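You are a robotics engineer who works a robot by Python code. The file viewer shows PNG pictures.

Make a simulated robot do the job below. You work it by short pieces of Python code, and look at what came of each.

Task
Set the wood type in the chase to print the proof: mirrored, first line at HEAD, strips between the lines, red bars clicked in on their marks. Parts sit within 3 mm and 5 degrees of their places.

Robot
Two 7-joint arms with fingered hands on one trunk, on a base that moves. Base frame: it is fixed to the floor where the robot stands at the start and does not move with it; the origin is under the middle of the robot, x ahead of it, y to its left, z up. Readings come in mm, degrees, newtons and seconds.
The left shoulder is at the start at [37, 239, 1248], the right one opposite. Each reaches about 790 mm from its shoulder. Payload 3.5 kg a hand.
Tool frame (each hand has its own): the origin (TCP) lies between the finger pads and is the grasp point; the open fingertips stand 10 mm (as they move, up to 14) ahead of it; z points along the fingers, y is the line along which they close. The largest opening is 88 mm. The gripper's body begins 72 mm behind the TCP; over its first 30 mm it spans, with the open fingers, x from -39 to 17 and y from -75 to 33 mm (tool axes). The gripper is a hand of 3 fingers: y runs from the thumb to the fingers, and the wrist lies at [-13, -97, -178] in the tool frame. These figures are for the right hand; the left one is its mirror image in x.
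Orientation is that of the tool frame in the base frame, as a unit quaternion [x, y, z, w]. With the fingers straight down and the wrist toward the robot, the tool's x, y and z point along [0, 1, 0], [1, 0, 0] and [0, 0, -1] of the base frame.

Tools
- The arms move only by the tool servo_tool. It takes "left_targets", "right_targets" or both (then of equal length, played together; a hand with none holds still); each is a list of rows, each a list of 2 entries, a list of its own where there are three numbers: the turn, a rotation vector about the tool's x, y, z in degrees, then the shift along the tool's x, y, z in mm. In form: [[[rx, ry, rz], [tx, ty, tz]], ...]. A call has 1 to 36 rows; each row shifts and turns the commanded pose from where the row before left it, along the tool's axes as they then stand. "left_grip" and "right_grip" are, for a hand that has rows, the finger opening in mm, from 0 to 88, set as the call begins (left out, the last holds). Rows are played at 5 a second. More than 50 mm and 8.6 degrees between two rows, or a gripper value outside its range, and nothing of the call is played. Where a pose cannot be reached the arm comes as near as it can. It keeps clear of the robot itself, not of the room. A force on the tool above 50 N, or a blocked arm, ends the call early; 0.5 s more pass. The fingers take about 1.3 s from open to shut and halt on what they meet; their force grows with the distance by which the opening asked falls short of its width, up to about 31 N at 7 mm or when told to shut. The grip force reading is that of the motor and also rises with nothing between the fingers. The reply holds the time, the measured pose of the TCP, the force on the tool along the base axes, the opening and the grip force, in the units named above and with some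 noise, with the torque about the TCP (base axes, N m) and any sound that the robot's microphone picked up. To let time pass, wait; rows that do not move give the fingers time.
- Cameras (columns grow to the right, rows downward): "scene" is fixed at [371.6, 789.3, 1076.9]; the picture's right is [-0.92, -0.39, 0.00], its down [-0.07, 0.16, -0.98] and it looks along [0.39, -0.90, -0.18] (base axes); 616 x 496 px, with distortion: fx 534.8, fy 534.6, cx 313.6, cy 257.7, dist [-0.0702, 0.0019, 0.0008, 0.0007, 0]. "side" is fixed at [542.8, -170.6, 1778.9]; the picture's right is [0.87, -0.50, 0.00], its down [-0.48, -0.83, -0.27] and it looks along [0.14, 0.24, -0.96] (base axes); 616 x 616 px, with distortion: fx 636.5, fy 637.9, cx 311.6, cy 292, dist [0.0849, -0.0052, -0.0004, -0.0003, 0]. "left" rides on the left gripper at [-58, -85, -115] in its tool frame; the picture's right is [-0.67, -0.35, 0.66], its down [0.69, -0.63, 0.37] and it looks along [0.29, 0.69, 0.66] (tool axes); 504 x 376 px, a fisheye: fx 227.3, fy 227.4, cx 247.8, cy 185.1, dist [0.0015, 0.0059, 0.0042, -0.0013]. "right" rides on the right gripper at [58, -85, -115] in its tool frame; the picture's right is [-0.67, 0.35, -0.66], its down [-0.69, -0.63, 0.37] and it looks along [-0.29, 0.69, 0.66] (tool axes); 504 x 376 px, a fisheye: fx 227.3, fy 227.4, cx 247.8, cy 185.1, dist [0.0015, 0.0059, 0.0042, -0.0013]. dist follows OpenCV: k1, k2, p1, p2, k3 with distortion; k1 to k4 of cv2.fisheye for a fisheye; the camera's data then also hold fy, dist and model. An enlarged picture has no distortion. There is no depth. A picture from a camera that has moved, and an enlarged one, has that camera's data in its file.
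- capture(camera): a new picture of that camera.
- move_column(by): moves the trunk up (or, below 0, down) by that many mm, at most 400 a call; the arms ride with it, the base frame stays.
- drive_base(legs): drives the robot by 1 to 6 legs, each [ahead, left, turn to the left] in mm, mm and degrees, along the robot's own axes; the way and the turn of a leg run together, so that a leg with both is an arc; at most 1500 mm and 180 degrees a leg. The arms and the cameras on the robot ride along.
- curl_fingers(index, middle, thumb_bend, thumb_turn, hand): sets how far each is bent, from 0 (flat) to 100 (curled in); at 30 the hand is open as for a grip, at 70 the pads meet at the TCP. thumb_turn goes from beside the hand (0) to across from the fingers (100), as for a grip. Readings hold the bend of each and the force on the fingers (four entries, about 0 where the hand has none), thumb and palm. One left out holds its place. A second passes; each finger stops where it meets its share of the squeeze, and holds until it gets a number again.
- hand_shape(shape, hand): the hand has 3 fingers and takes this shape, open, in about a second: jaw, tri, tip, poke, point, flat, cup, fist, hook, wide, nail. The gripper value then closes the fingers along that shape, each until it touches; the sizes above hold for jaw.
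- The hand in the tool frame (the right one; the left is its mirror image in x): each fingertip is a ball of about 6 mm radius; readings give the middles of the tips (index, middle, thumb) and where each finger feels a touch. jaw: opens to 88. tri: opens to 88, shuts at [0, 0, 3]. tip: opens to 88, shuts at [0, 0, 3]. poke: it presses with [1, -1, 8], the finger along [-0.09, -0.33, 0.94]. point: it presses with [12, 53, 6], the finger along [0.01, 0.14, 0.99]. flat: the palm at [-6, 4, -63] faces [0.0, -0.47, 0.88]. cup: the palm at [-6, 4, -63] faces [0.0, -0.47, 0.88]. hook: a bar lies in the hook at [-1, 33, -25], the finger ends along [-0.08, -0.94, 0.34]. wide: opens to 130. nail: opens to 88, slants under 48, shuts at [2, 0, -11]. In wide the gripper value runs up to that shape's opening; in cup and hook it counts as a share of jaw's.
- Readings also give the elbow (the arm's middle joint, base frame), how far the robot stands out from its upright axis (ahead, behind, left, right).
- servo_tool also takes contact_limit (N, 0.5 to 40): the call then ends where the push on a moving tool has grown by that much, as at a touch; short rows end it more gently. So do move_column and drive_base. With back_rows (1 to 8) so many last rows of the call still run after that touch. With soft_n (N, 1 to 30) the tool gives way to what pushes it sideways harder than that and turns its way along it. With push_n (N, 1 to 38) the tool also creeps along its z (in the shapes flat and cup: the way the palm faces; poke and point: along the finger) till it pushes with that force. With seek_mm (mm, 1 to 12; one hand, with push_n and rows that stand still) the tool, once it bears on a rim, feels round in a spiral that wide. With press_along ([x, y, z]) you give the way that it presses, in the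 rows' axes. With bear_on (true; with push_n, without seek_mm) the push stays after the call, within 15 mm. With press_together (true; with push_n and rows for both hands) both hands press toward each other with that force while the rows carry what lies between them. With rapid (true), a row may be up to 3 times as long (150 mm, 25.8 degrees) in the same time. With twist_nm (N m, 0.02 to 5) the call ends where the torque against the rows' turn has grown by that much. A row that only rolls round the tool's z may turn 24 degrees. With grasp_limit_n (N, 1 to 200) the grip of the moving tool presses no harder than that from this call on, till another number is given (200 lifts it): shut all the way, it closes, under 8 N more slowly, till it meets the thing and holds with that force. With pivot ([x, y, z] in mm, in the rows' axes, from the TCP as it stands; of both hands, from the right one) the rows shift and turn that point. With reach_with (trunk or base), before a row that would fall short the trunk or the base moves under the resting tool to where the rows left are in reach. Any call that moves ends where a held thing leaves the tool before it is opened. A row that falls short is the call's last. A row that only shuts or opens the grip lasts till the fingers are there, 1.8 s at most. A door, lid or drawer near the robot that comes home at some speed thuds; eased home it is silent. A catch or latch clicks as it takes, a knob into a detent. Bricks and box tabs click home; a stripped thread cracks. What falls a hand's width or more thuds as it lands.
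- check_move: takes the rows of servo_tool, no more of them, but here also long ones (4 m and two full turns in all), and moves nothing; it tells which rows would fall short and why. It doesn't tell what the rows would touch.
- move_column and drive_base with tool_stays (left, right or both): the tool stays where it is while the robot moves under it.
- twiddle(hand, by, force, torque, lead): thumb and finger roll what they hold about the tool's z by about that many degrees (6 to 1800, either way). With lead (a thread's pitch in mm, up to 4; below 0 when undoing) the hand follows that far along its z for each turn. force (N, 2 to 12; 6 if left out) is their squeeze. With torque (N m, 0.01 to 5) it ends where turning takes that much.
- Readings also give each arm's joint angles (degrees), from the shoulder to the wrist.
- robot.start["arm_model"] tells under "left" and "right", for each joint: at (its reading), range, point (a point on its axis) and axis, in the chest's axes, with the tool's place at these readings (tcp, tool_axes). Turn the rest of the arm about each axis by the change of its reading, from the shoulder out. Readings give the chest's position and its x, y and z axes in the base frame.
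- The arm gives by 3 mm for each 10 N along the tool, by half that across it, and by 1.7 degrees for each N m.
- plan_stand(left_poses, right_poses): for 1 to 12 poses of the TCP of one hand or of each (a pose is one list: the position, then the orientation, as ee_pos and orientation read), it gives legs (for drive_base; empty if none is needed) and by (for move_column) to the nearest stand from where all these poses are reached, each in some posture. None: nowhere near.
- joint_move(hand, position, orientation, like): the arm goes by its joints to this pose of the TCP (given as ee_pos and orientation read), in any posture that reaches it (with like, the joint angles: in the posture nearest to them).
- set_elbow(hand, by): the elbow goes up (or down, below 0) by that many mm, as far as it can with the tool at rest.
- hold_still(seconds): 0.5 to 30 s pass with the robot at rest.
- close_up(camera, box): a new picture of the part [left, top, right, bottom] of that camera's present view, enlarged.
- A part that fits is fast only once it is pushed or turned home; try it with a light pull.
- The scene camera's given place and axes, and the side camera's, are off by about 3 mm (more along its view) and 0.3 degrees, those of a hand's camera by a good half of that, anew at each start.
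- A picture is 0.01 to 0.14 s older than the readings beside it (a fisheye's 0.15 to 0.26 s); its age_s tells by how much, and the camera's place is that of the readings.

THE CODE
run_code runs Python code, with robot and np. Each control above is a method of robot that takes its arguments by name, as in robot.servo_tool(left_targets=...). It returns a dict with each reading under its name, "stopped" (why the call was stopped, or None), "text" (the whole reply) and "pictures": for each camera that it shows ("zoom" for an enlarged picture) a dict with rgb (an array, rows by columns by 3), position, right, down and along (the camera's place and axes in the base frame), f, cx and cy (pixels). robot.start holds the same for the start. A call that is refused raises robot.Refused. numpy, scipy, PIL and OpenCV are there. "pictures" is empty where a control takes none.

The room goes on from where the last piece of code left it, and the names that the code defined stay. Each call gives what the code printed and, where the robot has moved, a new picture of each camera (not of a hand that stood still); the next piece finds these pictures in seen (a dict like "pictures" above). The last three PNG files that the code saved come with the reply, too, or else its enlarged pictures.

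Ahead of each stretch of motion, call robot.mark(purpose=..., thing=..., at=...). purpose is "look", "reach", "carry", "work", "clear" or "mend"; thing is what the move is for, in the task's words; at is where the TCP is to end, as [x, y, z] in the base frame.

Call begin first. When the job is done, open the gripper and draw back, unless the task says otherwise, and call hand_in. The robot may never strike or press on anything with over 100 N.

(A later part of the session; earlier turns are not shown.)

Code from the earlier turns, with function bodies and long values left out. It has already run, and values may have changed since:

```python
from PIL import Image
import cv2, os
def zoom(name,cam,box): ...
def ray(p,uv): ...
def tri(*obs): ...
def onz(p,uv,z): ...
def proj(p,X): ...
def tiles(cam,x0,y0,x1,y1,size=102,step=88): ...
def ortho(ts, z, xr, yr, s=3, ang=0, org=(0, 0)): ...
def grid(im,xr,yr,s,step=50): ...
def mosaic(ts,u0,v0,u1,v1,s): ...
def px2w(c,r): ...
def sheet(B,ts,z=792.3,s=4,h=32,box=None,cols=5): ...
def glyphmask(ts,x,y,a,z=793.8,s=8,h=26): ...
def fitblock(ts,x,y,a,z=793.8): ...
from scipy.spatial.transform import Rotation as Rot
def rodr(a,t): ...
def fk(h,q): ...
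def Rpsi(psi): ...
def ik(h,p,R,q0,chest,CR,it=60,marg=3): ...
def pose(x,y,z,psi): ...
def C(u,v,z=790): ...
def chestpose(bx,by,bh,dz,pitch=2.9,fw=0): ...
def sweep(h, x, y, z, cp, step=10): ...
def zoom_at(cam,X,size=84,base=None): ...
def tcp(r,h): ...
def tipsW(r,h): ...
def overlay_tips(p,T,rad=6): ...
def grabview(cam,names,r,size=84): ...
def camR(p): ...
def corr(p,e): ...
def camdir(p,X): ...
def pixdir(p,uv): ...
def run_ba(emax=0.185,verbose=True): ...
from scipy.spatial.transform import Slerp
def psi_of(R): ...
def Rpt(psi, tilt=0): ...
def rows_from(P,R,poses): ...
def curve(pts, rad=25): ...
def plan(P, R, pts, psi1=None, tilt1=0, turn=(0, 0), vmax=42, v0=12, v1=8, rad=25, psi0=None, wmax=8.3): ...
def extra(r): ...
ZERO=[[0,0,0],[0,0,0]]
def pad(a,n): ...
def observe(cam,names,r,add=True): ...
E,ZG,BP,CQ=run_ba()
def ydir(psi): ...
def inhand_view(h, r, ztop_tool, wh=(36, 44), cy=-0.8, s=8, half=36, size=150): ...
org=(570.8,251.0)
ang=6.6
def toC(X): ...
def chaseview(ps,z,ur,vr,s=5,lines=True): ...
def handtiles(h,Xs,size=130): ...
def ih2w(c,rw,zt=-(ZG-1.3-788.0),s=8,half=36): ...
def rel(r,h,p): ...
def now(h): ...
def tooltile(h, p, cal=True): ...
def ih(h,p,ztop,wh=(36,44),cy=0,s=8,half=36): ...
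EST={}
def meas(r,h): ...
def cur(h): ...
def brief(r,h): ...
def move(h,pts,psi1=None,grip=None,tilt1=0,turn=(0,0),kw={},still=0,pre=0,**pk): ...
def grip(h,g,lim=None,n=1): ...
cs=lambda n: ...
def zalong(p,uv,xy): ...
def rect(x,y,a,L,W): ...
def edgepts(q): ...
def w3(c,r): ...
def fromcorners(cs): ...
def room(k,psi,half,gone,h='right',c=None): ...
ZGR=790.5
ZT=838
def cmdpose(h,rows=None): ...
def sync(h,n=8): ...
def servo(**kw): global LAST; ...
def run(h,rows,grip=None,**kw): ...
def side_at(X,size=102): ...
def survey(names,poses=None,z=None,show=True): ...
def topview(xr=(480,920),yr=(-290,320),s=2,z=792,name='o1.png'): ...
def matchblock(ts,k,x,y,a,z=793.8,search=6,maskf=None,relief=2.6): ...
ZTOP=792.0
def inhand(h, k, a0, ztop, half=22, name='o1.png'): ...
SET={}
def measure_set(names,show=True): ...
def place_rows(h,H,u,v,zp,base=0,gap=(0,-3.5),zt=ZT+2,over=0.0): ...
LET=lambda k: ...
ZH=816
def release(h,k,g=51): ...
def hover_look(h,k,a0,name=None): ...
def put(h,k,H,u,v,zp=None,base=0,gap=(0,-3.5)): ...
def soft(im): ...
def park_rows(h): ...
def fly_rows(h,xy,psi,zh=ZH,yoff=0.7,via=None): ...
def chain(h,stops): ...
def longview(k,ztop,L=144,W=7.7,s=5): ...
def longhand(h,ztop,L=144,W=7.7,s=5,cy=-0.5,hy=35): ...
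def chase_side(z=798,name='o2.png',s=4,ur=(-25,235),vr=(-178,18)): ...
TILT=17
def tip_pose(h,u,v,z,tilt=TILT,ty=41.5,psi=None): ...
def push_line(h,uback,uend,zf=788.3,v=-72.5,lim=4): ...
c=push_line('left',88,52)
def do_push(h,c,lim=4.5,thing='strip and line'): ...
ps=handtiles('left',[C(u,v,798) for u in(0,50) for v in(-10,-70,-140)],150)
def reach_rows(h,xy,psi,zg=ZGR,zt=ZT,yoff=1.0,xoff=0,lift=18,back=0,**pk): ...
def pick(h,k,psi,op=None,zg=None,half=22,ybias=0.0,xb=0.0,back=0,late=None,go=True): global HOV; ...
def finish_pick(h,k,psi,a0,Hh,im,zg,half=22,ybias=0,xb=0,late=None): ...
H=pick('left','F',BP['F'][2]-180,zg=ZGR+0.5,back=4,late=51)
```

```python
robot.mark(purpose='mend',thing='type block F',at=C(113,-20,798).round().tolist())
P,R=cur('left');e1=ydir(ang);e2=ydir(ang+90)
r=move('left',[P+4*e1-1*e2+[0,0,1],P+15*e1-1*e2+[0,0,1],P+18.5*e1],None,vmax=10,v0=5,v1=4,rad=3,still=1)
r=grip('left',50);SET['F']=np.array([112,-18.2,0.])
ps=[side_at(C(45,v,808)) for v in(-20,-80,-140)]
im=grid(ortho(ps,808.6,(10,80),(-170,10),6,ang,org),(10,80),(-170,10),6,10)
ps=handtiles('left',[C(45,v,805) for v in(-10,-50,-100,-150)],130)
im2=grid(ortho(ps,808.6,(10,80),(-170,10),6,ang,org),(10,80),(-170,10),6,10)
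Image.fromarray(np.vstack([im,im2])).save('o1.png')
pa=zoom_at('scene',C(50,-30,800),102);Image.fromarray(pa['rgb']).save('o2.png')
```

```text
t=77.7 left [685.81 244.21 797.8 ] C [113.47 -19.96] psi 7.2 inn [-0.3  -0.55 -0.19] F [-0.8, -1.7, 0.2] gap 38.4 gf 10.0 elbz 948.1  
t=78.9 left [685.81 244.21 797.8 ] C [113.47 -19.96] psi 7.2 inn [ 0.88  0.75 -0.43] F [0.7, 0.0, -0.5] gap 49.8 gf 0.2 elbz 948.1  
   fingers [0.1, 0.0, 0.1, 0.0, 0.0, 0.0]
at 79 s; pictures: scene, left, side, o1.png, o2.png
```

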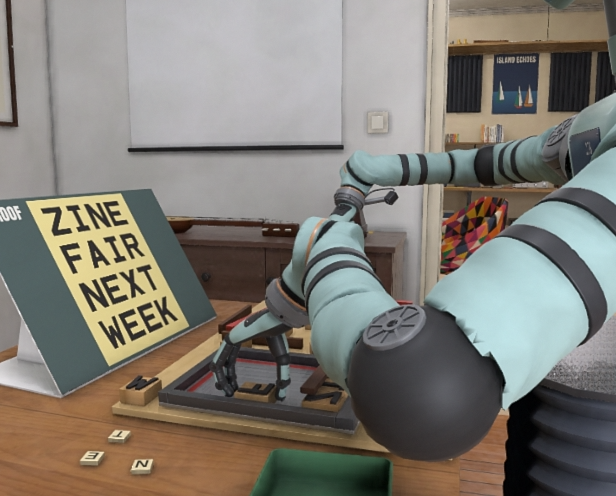

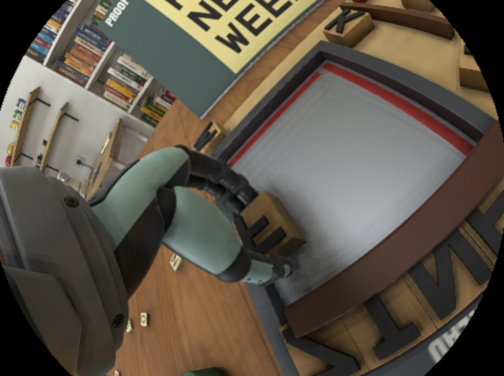

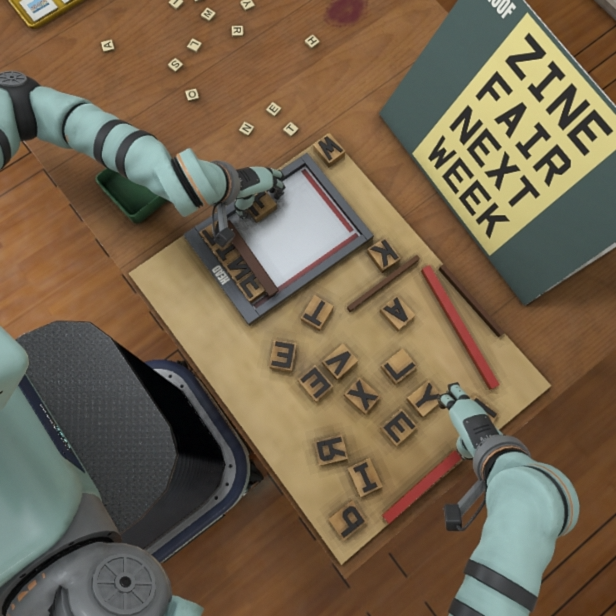

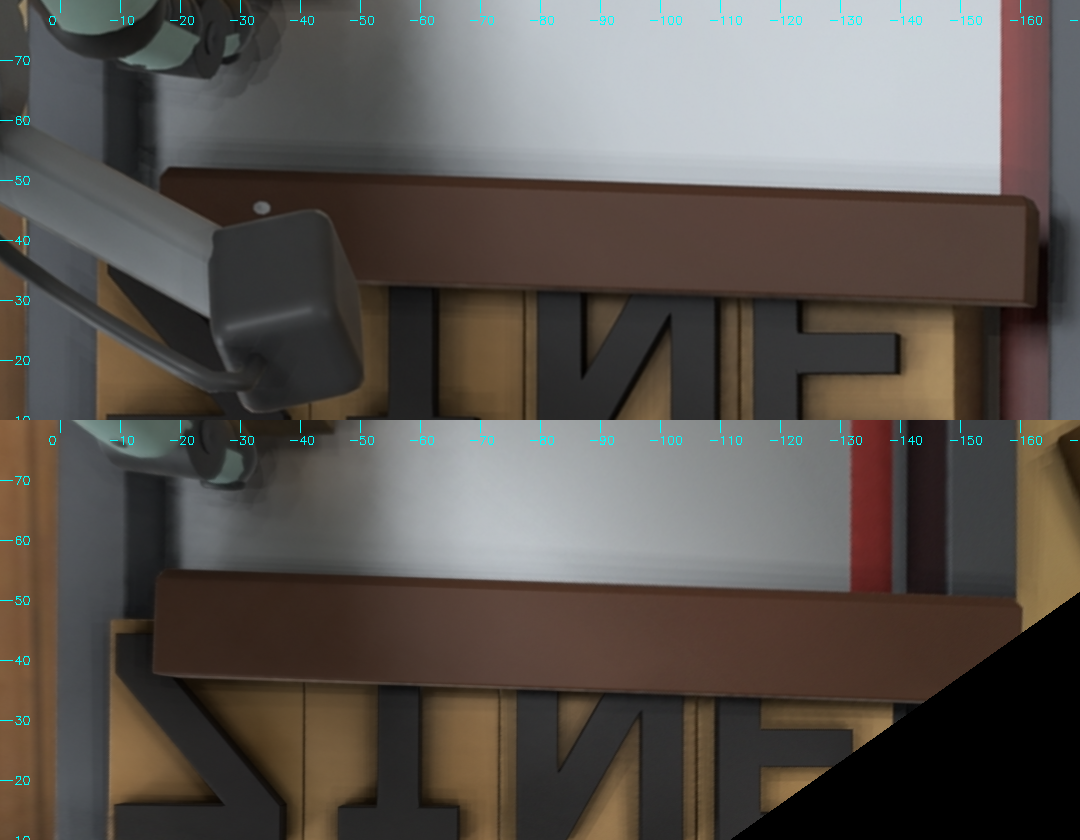

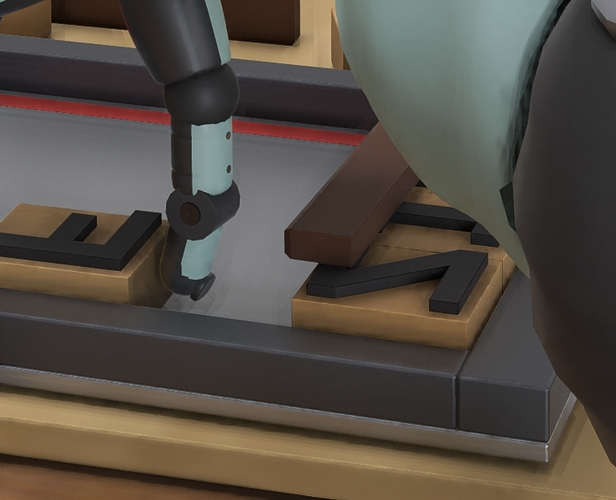

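```python
def longrows(h,poses):
    P,R=cur(h);return rows_from(P,R,[(np.array(p,float),Q) for p,Q in poses])
psiS=ang-2.0
gL=C(41.7+1.0,-40,809)
def handover(X,psi,thL):
    QL=Rpt(psi,thL);QR=Rpt(psi,thL-90);xs=Rpsi(psi)[:,0]
    pL=np.array(X)+QL@np.array([0,0,0.]);pR=pL-xs*62
    return pL,QL,pR,QR
res=[]
PR,RR=cur('right')
for X in([620,120,890],[660,100,890],[620,40,890],[680,160,890]):
  for psi in(-15,5,30):
    for thL in(45,60):
        pL,QL,pR,QR=handover(X,psi,thL)
        rl=longrows('left',[(C(113,-20,835),Rpsi(7)),(gL+[0,0,25],Rpsi(psiS)),(gL,Rpsi(psiS)),(gL+[0,0,50],Rpsi(psiS)),(pL,QL),(pL,QL),(pL,QL)])
        rr=longrows('right',[(PR,RR)]*5+[(pR-35*QR[:,2],QR),(pR,QR)])
        t=robot.check_move(left_targets=rl,right_targets=rr)['text']
        print(X,psi,thL,' | '.join(l[:150] for l in t.split('\n') if 'fingertips' not in l))
```

```text
[620, 120, 890] -15 45 right hand would fall short: row 6, 7 (row 6: joint 4 at its end (1 is at the shoulder); short by 168.0 mm and 50.0 degrees; another posture of the ar
[620, 120, 890] -15 60 right hand would fall short: row 6, 7 (row 6: joint 4 at its end (1 is at the shoulder); short by 142.0 mm and 41.0 degrees; another posture of the ar
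[620, 120, 890] 5 45 right hand would fall short: row 6, 7 (row 6: joint 4 at its end (1 is at the shoulder); short by 128.0 mm and 34.0 degrees; another posture of the ar
[620, 120, 890] 5 60 right hand would fall short: row 6 (row 6: joint 4 at its end (1 is at the shoulder); short by 100.0 mm and 25.0 degrees; another posture of the arm r
[620, 120, 890] 30 45 every row is in reach
[620, 120, 890] 30 60 every row is in reach
[660, 100, 890] -15 45 every row is in reach
[660, 100, 890] -15 60 every row is in reach
[660, 100, 890] 5 45 every row is in reach
[660, 100, 890] 5 60 every row is in reach
[660, 100, 890] 30 45 every row is in reach
[660, 100, 890] 30 60 every row is in reach
[620, 40, 890] -15 45 right hand would fall short: row 6, 7 (row 6: joint 4 at its end (1 is at the shoulder); short by 135.0 mm and 50.0 degrees; another posture of the ar
[620, 40, 890] -15 60 right hand would fall short: row 6, 7 (row 6: joint 4 at its end (1 is at the shoulder); short by 122.0 mm and 45.0 degrees; another posture of the ar
[620, 40, 890] 5 45 right hand would fall short: row 6, 7 (row 6: joint 4 at its end (1 is at the shoulder); short by 101.0 mm and 34.0 degrees; another posture of the ar
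[620, 40, 890] 5 60 right hand would fall short: row 6, 7 (row 6: joint 4 at its end (1 is at the shoulder); short by 89.0 mm and 28.0 degrees; the last pose is in reach 
[620, 40, 890] 30 45 right hand would fall short: row 6 (row 6: joint 4 at its end (1 is at the shoulder); short by 41.0 mm and 12.0 degrees; another posture of the arm re
[620, 40, 890] 30 60 right hand would fall short: row 6 (row 6: joint 4 at its end (1 is at the shoulder); short by 39.0 mm and 10.0 degrees; another posture of the arm re
[680, 160, 890] -15 45 every row is in reach
[680, 160, 890] -15 60 every row is in reach
[680, 160, 890] 5 45 every row is in reach
[680, 160, 890] 5 60 every row is in reach
[680, 160, 890] 30 45 every row is in reach
[680, 160, 890] 30 60 every row is in reach
at 79 s; pictures: scene, side
```

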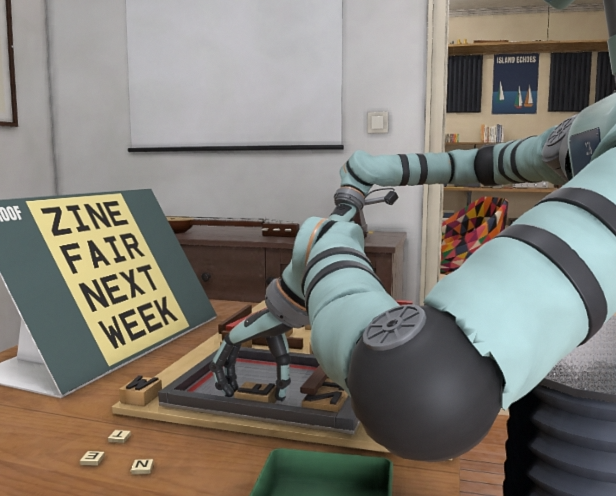

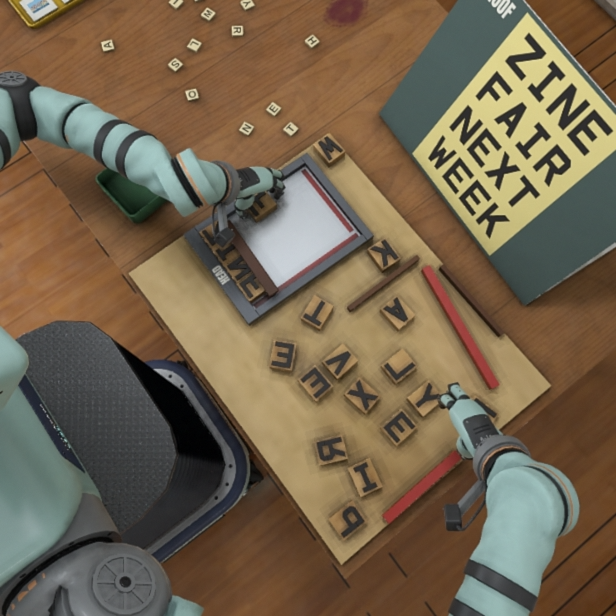

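```python
robot.mark(purpose='mend',thing='strip',at=C(43,-40,809).round().tolist())
P,R=cur('left');g=C(43.3,-40,824)
r=move('left',[[P[0],P[1],832],[g[0],g[1],832],g],psiS,turn=(20,0),still=2,rad=12)
def lyinghand(h,ztop,x0=-49,W=18,L=144,s=5,cy=-0.5,hy=35):
    P,R=cur(h);base=robot.capture(camera=h)['pictures'][h]
    qs=[tooltile(h,zoom_at(h,P+R@np.array([x0+d,0,-ztop]),140,base)) for d in(-65,-25,20,60)]
    im=ortho(qs,ztop,(-hy,hy),(x0-L/2-15,x0+L/2+15),s).copy()
    cv2.rectangle(im,(int(15*s),int((hy-cy-W/2)*s)),(int((15+L)*s),int((hy-cy+W/2)*s)),(0,255,255),1);return im
print(EST['left']['Pm'])
Image.fromarray(lyinghand('left',808.6-EST['left']['Pm'][2])).save('o1.png')
Image.fromarray(zoom_at('scene',C(45,-30,805),102)['rgb']).save('o2.png');measure_set(['F'])
```

```text
t=80.4 left [618.41 216.24 824.  ] C [ 43.3 -40. ] psi 4.6 inn [ 0.08 -1.18  0.62] F [-0.3, 0.6, 0.2] gap 49.7 gf 0.1 elbz 944.3  
[618.49 215.06 824.62]
  in chase F:[109.7, -18.9, 0.4]/0.29
at 80 s; pictures: scene, left, side, o1.png, o2.png
```

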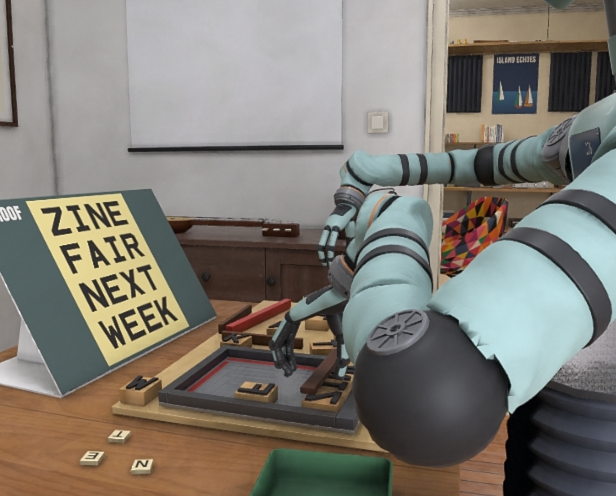

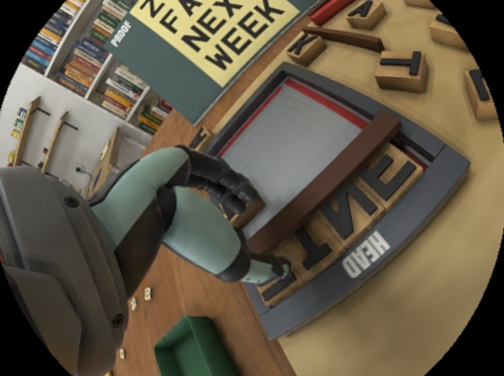

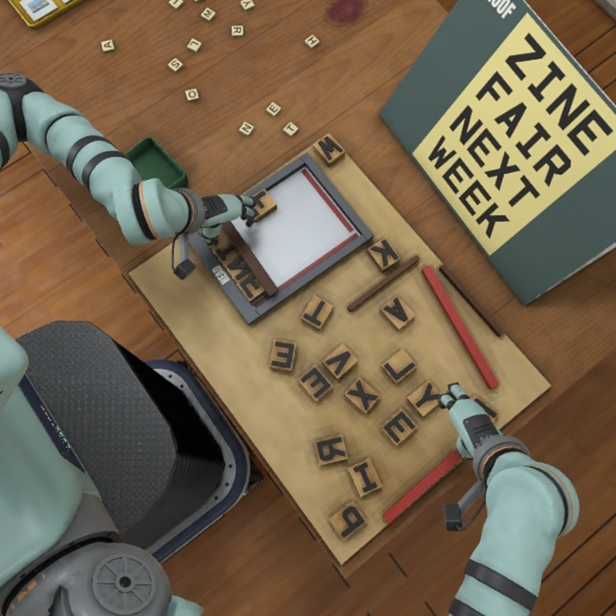

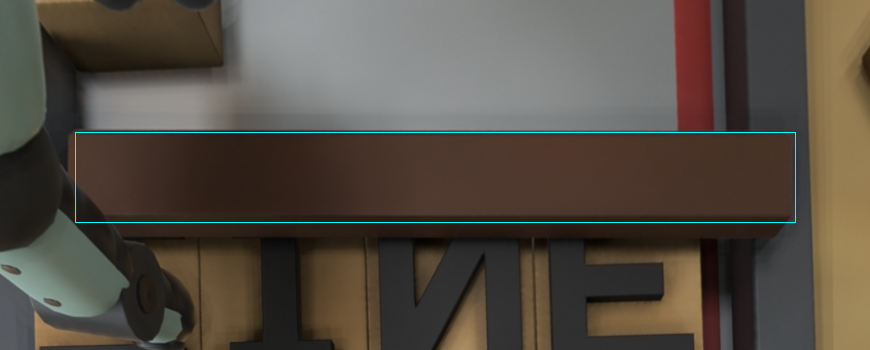

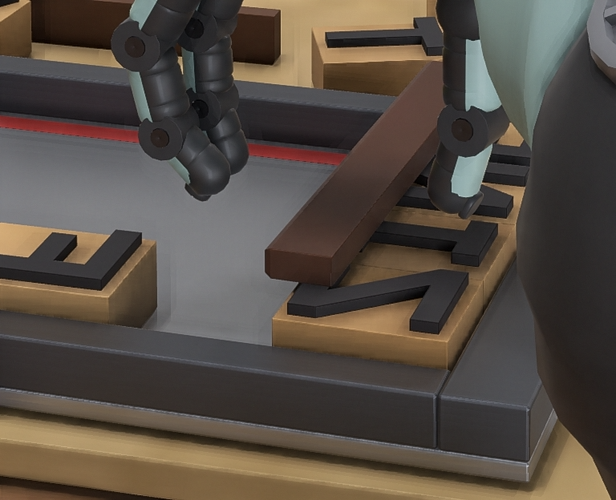

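```python
P,R=cur('left');g=np.r_[P[:2],808.0]+0.7*ydir(psiS)
r=move('left',[g],None,grip=27,vmax=3.5,v0=2.5,v1=2,kw=dict(contact_limit=3.5),pre=1,still=1)
print(EST['left']['Pm'],r['left_finger forces'],r['left_fingertips'])
Image.fromarray(zoom_at('scene',C(45,-30,805),102)['rgb']).save('o2.png')
```

```text
sync left [ 0.01 -0.64  0.31] [-0.12  0.    0.03] rms 0.24
t=83.3 left [619.54 215.49 809.02] C [ 44.34 -40.88] psi 4.8 inn [-0.01  0.64 -0.31] F [1.6, -1.2, 1.8] gap 25.9 gf 0.1 elbz 937.0 STOP stopped in row 7 (left hand): the force on the tool changed by as much as was asked; the commanded pose now lies on the row's line, as far along as the tool got 
[619.53 216.12 808.71] [0.0, 0.0, 0.1, 0.1, 1.5, 0.0] [[-5.1, 19.2, 4.0], [8.1, 19.1, 4.3], [-0.2, -19.1, 1.7]]
at 83 s; pictures: scene, left, side, o2.png
```

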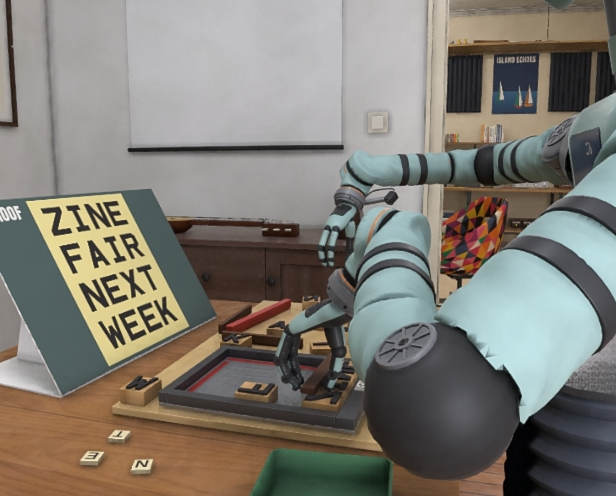

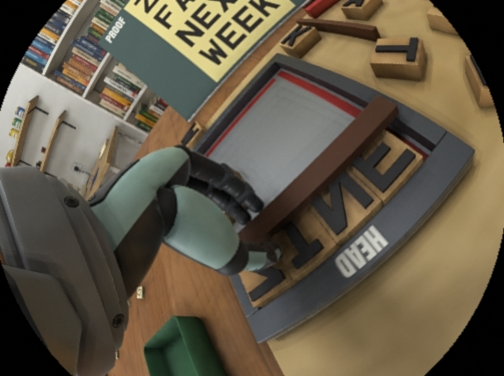

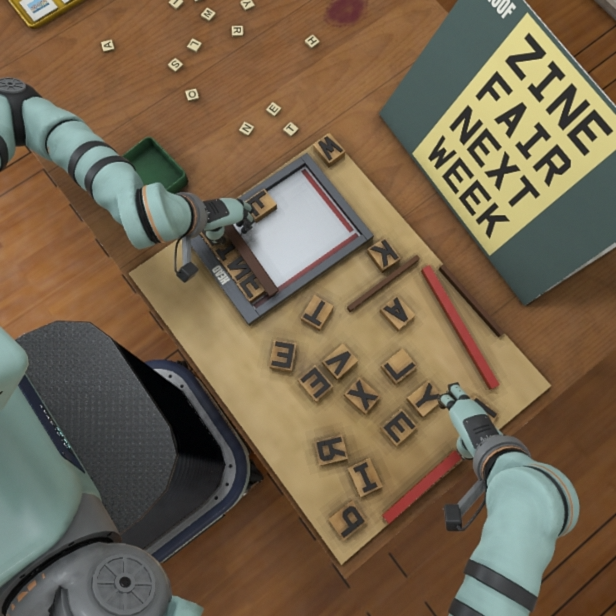

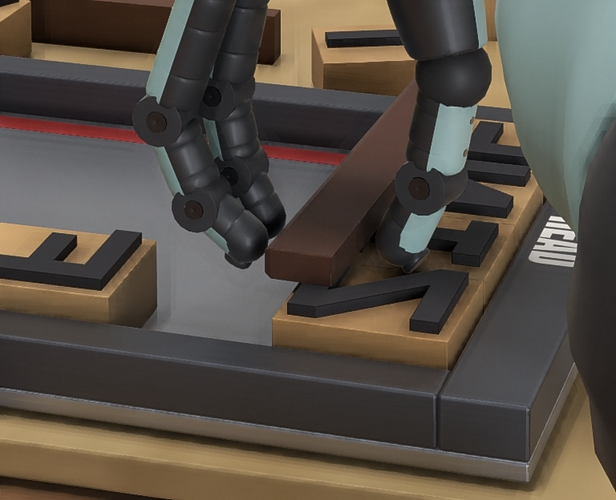

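```python
r=grip('left',6,8)
print(r['left_fingertips'],r.get('left_touch'),r['left_ft_force'])
Image.fromarray(lyinghand('left',808.6-EST['left']['Pm'][2])).save('o1.png')
Image.fromarray(zoom_at('scene',C(45,-30,805),102)['rgb']).save('o2.png')
```

```text
t=84.7 left [619.54 215.49 809.02] C [ 44.34 -40.88] psi 4.8 inn [-0.32  0.62 -0.12] F [0.0, 0.0, 2.8] gap 12.2 gf 7.8 elbz 937.0  
   fingers [4.6, 2.8, 0.1, 0.1, 9.8, 0.0]
[[-5.1, 12.7, 3.2], [8.8, 12.5, 4.0], [0.4, -13.4, 2.5]] [[-4.4, 8.7, 3.1], [9.5, 9.2, 4.0], [-1.1, -10.5, 4.3]] [0.0, 0.0, 2.8]
at 85 s; pictures: scene, left, side, o1.png, o2.png
```

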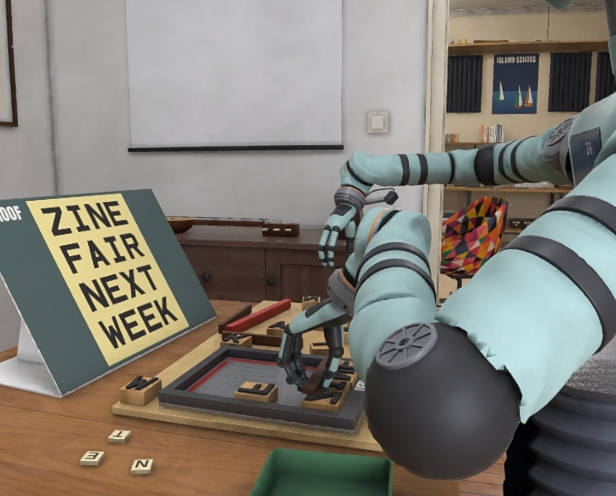

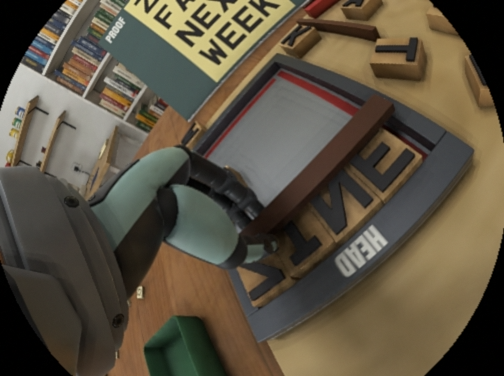

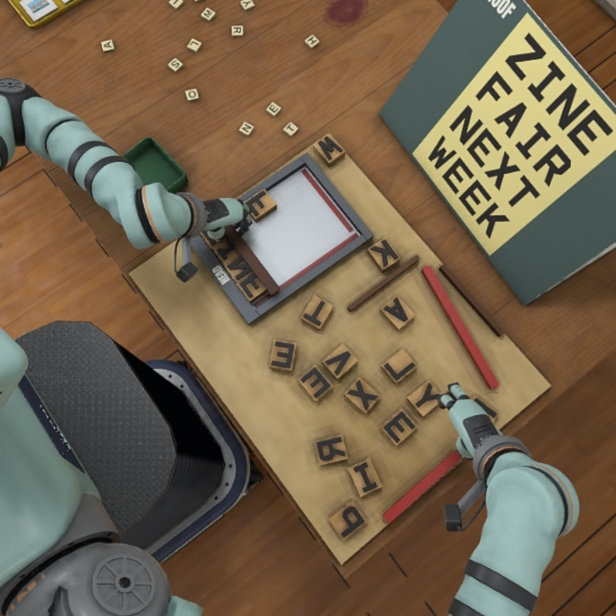

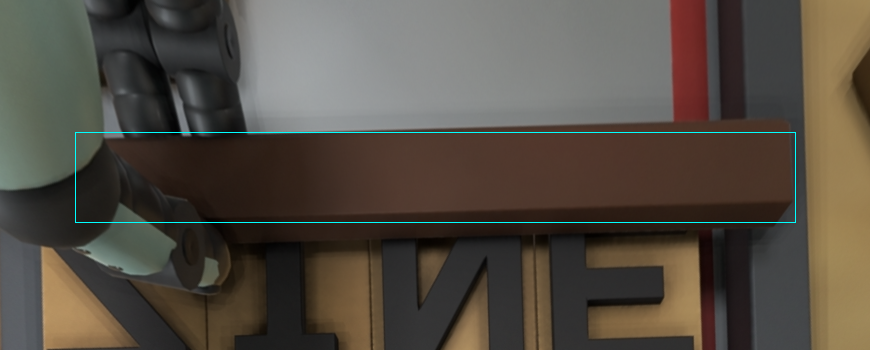

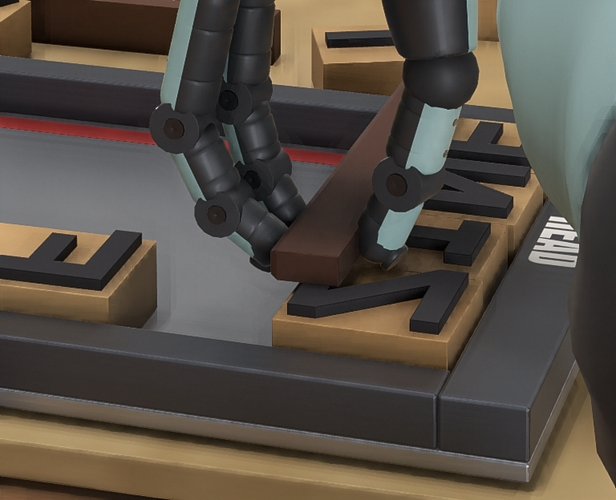

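```python
psiH=12;thL=55;XH=np.array([680,160,880.])
QL=Rpt(psiH,thL);QR=Rpt(psiH+1.0,thL-90)
sp=XH+QL@np.array([-66,1.2,4.3]);pR=sp-4.8*QR[:,2]+0.5*QR[:,1];pre=pR-32*QR[:,2]
P,R=cur('left');rl=rows_from(P,R,plan(P,R,[[P[0],P[1],845],XH],psiH,thL,turn=(22,0),v0=5,vmax=25,wmax=6))
P,R=cur('right');rr=rows_from(P,R,plan(P,R,[pre+[10,-110,25],pre],psiH+1.0,thL-90,turn=(0,25),vmax=32))
rr=[ZERO]*max(0,len(rl)+1-len(rr))+rr;n=len(rr)+2;rr=pad(rr,n);rl=pad(rl,n)
t=robot.check_move(left_targets=rl,right_targets=rr)['text'];print(n,t);assert t.startswith('every')
robot.mark(purpose='mend',thing='strip',at=XH.tolist())
r=servo(left_targets=rl,right_targets=rr,right_grip=32);brief(r,'left');brief(r,'right');print(r['right_elbow'],r['right_joint angles'],r['left_finger forces'])
Image.fromarray(np.hstack([zoom_at('scene',sp,130)['rgb'],zoom_at('side',sp,150)['rgb'][58:558]])).save('o2.png')
Image.fromarray(lyinghand('left',-0.5)).save('o1.png')
```

```text
14 every row is in reach
left fingertips at the last pose, as now bent (base frame): [[686.0, 156.0, 867.0], [682.0, 170.0, 867.0], [670.0, 158.0, 889.0]]
right fingertips at the last pose, as now bent (base frame): [[696.0, 101.0, 923.0], [700.0, 87.0, 923.0], [646.0, 85.0, 886.0]]
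t=88.1 left [680. 160. 880.] C [  98.02 -102.95] psi 12.0 inn [0.62 1.69 0.75] F [0.4, -0.5, -0.6] gap 10.9 gf 8.4 elbz 1042.4  
t=88.1 right [670.78  90.2  906.98] C [  80.84 -171.23] psi 13.0 inn [ 0.48 -0.4  -1.27] F [0.6, 0.6, 0.0] gap 31.3 gf 0.1 elbz 886.2  
[518.4, -224.8, 886.2] [50.1, 24.3, -56.6, 129.1, 18.5, -116.9, 102.3] [5.0, 3.0, 0.1, 0.1, 7.8, 0.0]
at 88 s; pictures: scene, right, left, side, o2.png, o1.png
```

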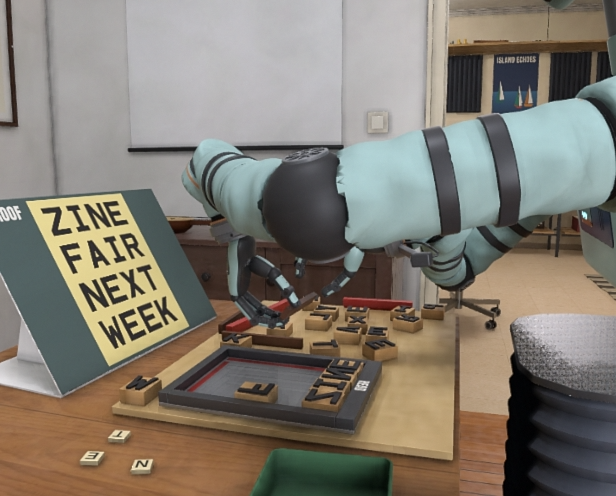

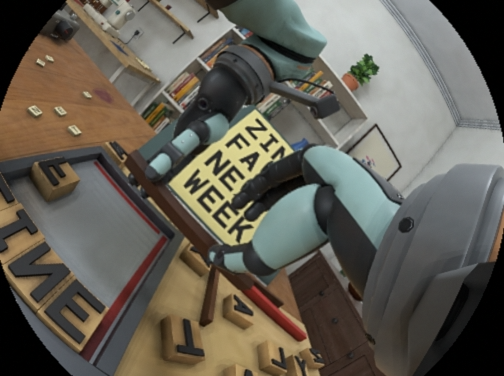

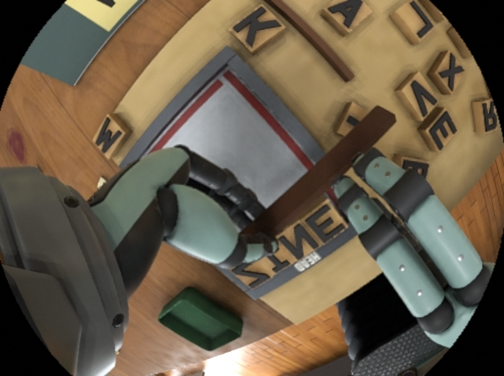

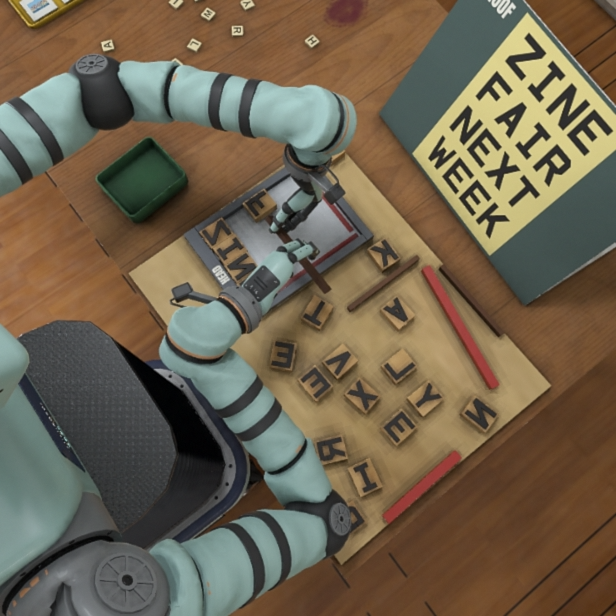

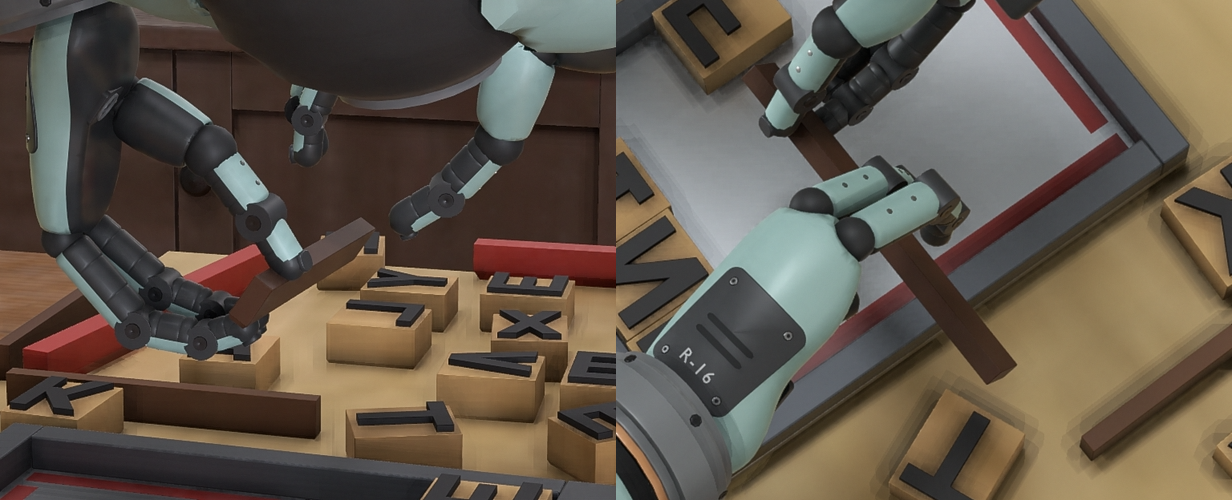

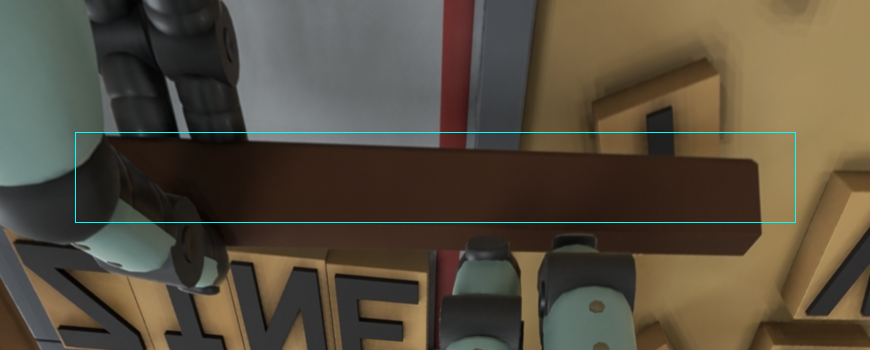

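```python
pa=corr(zoom_at('scene',sp,130),E['scene']);pb=corr(zoom_at('side',sp,150),E['side'])
PLm,RLm=cur('left')
pl=corr(zoom_at('left',PLm+RLm@np.array([-100,0,10]),140),E['left'])
def ihL(c,rw,zt=-0.5,s=5,x0=-49,L=144,hy=35): return PLm+RLm@np.array([x0+L/2+15-c/s,hy-rw/s,-zt])
A1,e=tri((pa,(360,218)),(pb,(400,424)));print(A1,e)
A2,e=tri((pa,(375,230)),(pb,(373,442)));print(A2,e)
print(tri((pa,(360,218)),(pb,(400,424)),(pl,proj(pl,ihL(761,232))[0])),tri((pa,(375,230)),(pb,(373,442)),(pl,proj(pl,ihL(743,255))[0])))
Image.fromarray(cv2.resize(pa['rgb'][190:370,200:400],None,fx=5,fy=5,interpolation=cv2.INTER_CUBIC)).save('o1.png')
Image.fromarray(cv2.resize(pb['rgb'][90:470,100:440],None,fx=2.5,fy=2.5,interpolation=cv2.INTER_CUBIC)).save('o2.png')
PRm,RRm=cur('right');print(RRm.T@(A1-PRm),RRm.T@(A2-PRm))
Image.fromarray(longhand('right',-28,L=200)).save('o3.png')
```

```text
[695.35  38.66 875.87] [2.16, 2.16]
[686.23  39.5  871.39] [0.15, 0.15]
(array([694.42,  39.48, 876.16]), [1.65, 2.91, 1.53]) (array([686.31,  39.21, 871.5 ]), [0.24, 0.31, 0.35])
[-55.74  -7.73  32.57] [-52.87 -17.43  31.25]
at 88 s; pictures: o1.png, o2.png, o3.png
```

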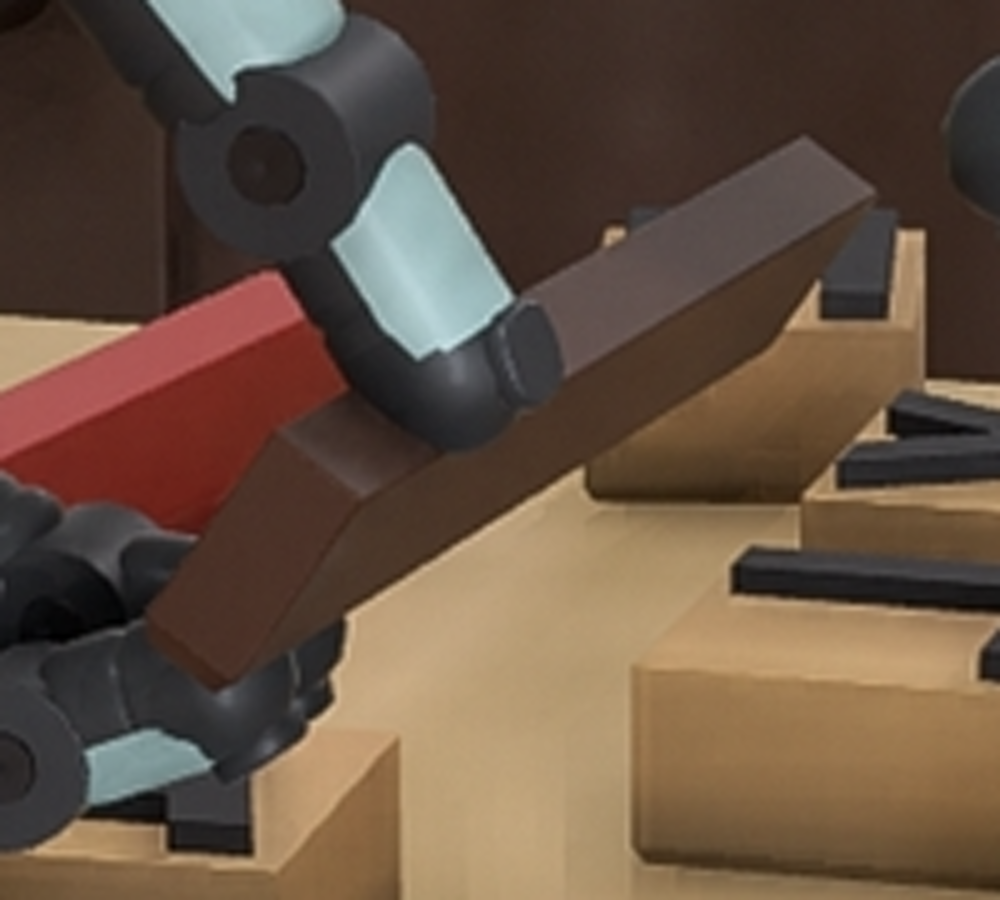

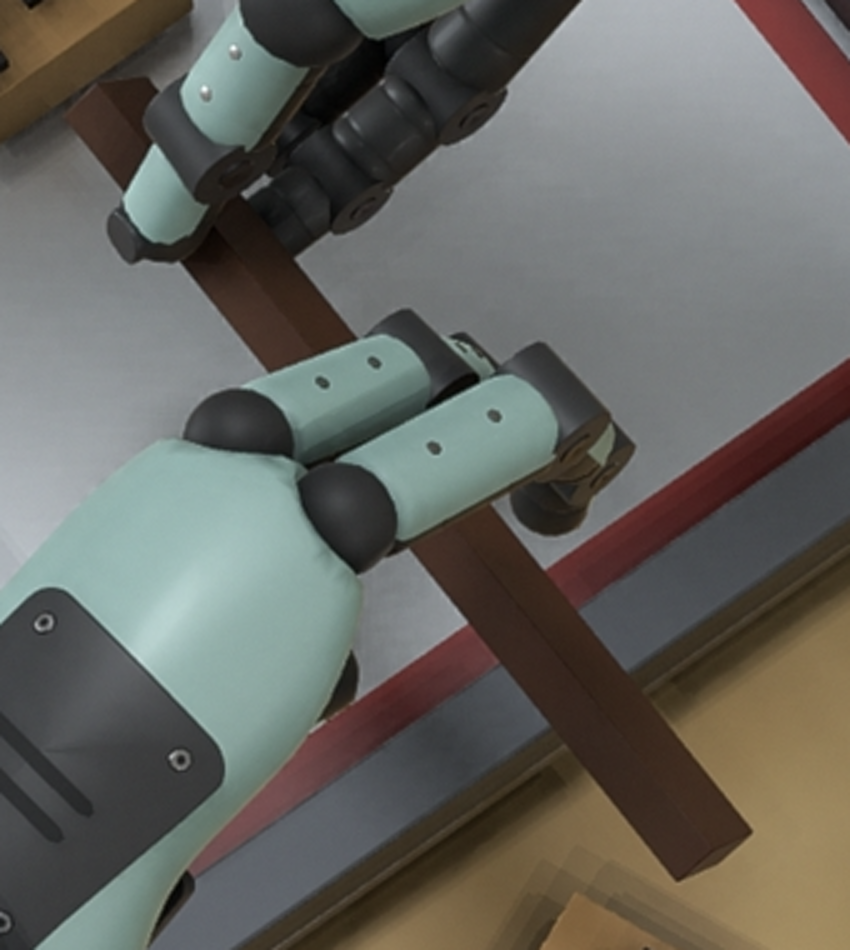

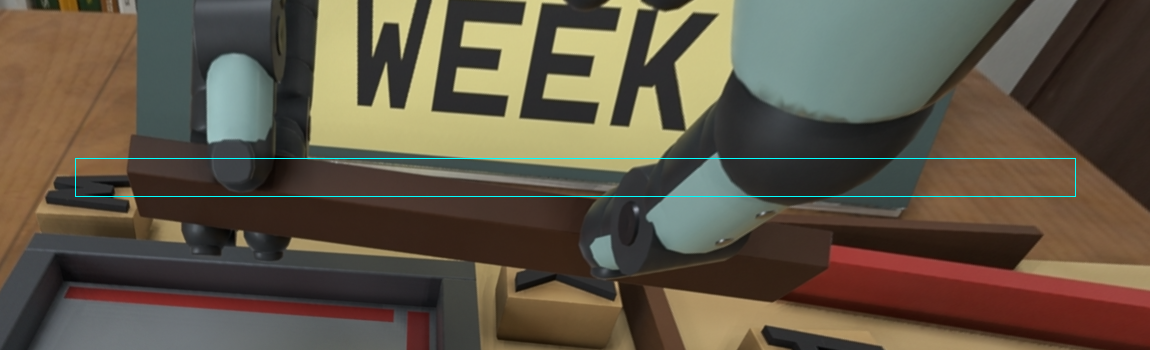

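```python
cR=[tri((pa,(361.2,217.4)),(pb,(383.2,425.2))),tri((pa,(375,228.2)),(pb,(371.6,442.4)))]
cL=[tri((pa,(255.6,276)),(pb,(138.4,123.2))),tri((pa,(271.6,290)),(pb,(127.2,136.8)))]
print(cR,cL)
tR=(cR[0][0]+cR[1][0])/2;tL=(cL[0][0]+cL[1][0])/2
xs=(tL-tR);print(np.linalg.norm(xs));xs/=np.linalg.norm(xs)
ys=(cR[0][0]-cR[1][0]+cL[0][0]-cL[1][0]);ys-=xs*(ys@xs);print(np.linalg.norm(ys)/2);ys/=np.linalg.norm(ys)
zs=np.cross(xs,ys);Qs=np.stack([xs,ys,zs],1)
print('rel to right tool',np.degrees(Rot.from_matrix(RRm.T@Qs).as_rotvec()),RRm.T@(tL-PRm),RRm.T@(tR-PRm))
for nm,X in(('L foot',cL[0][0]),('L head',cL[1][0]),('R foot',cR[0][0]),('R head',cR[1][0])):
    t=RRm.T@(X-PRm);f=(115+28)/(115+t[2]);x=58+(t[0]-58)*f;y=-85+(t[1]+85)*f
    print(nm,'expected px in right view',(115-x)*5,(35-y)*5)
```

```text
[(array([691.53,  41.78, 876.71]), [0.31, 0.31]), (array([685.88,  39.57, 872.12]), [0.15, 0.15])] [(array([670.04, 182.33, 889.53]), [0.06, 0.06]), (array([664.53, 181.47, 885.  ]), [0.02, 0.02])]
143.4197912698219
7.289940926145794
rel to right tool [-3.12  1.53  6.57] [90.14  2.8  26.03] [-52.29 -13.5   30.3 ]
L foot expected px in right view 122.76431416192636 135.89030823803517
L head expected px in right view 121.35539891696027 173.82705120258612
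R foot expected px in right view 826.112085966073 229.16887624424135
R head expected px in right view 829.2812152557445 267.088548980823
at 88 s; pictures: none, as the robot has not moved
```

```python
QG=RRm@Rot.from_rotvec(np.radians([-1.5,1.5,6.6])).as_matrix()
pG=(tL+tR)/2-17*xs+4.0*zs+0.2*ys
sl=Slerp([0,1],Rot.from_matrix([RRm,QG]));poses=[]
d=pG-PRm;dz=(d@QG[:,2])*QG[:,2];dl=d-dz
for f,gq in((0.15,0.35),(0.4,0.75),(0.65,1),(0.88,1),(1,1)):poses.append((PRm+f*dz+gq*dl,sl(gq).as_matrix()))
rows=rows_from(PRm,RRm,poses);t=robot.check_move(right_targets=rows)['text'];assert t.startswith('every'),t
robot.mark(purpose='mend',thing='strip',at=pG.round().tolist())
r=run('right',rows+[ZERO]);print(r['left_ft_force'])
r=grip('right',0,8);print(r['right_fingertips'],r.get('right_touch'),r['left_ft_force'],r['left_finger forces'])
Image.fromarray(np.hstack([zoom_at('scene',sp,130)['rgb'],zoom_at('side',sp,150)['rgb'][58:558]])).save('o2.png')
Image.fromarray(longhand('right',4,L=200)).save('o3.png')
```

```text
t=89.5 right [683.08  95.21 876.3 ] C [  93.63 -167.67] psi 4.8 inn [ 0.31 -0.64  0.29] F [-0.5, 0.0, 0.5] gap 31.3 gf 0.1 elbz 873.9  
[0.4, -0.7, 0.4]
t=91.3 right [683.08  95.21 876.3 ] C [  93.63 -167.67] psi 4.8 inn [0.09 0.03 0.41] F [0.8, -0.2, -0.1] gap 3.9 gf 7.8 elbz 873.9  
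   fingers [4.5, 3.5, 0.1, 0.0, 8.1, 0.0]
[[5.9, 6.6, 2.0], [-8.5, 5.5, 2.8], [1.4, -9.0, 2.1]] [[5.4, 2.5, 2.5], [-9.2, 1.8, 2.9], [-0.4, -5.2, 2.2]] [0.3, 0.6, 0.1] [4.4, 3.4, 0.0, 0.1, 8.2, 0.1]
at 91 s; pictures: scene, right, side, o2.png, o3.png
```

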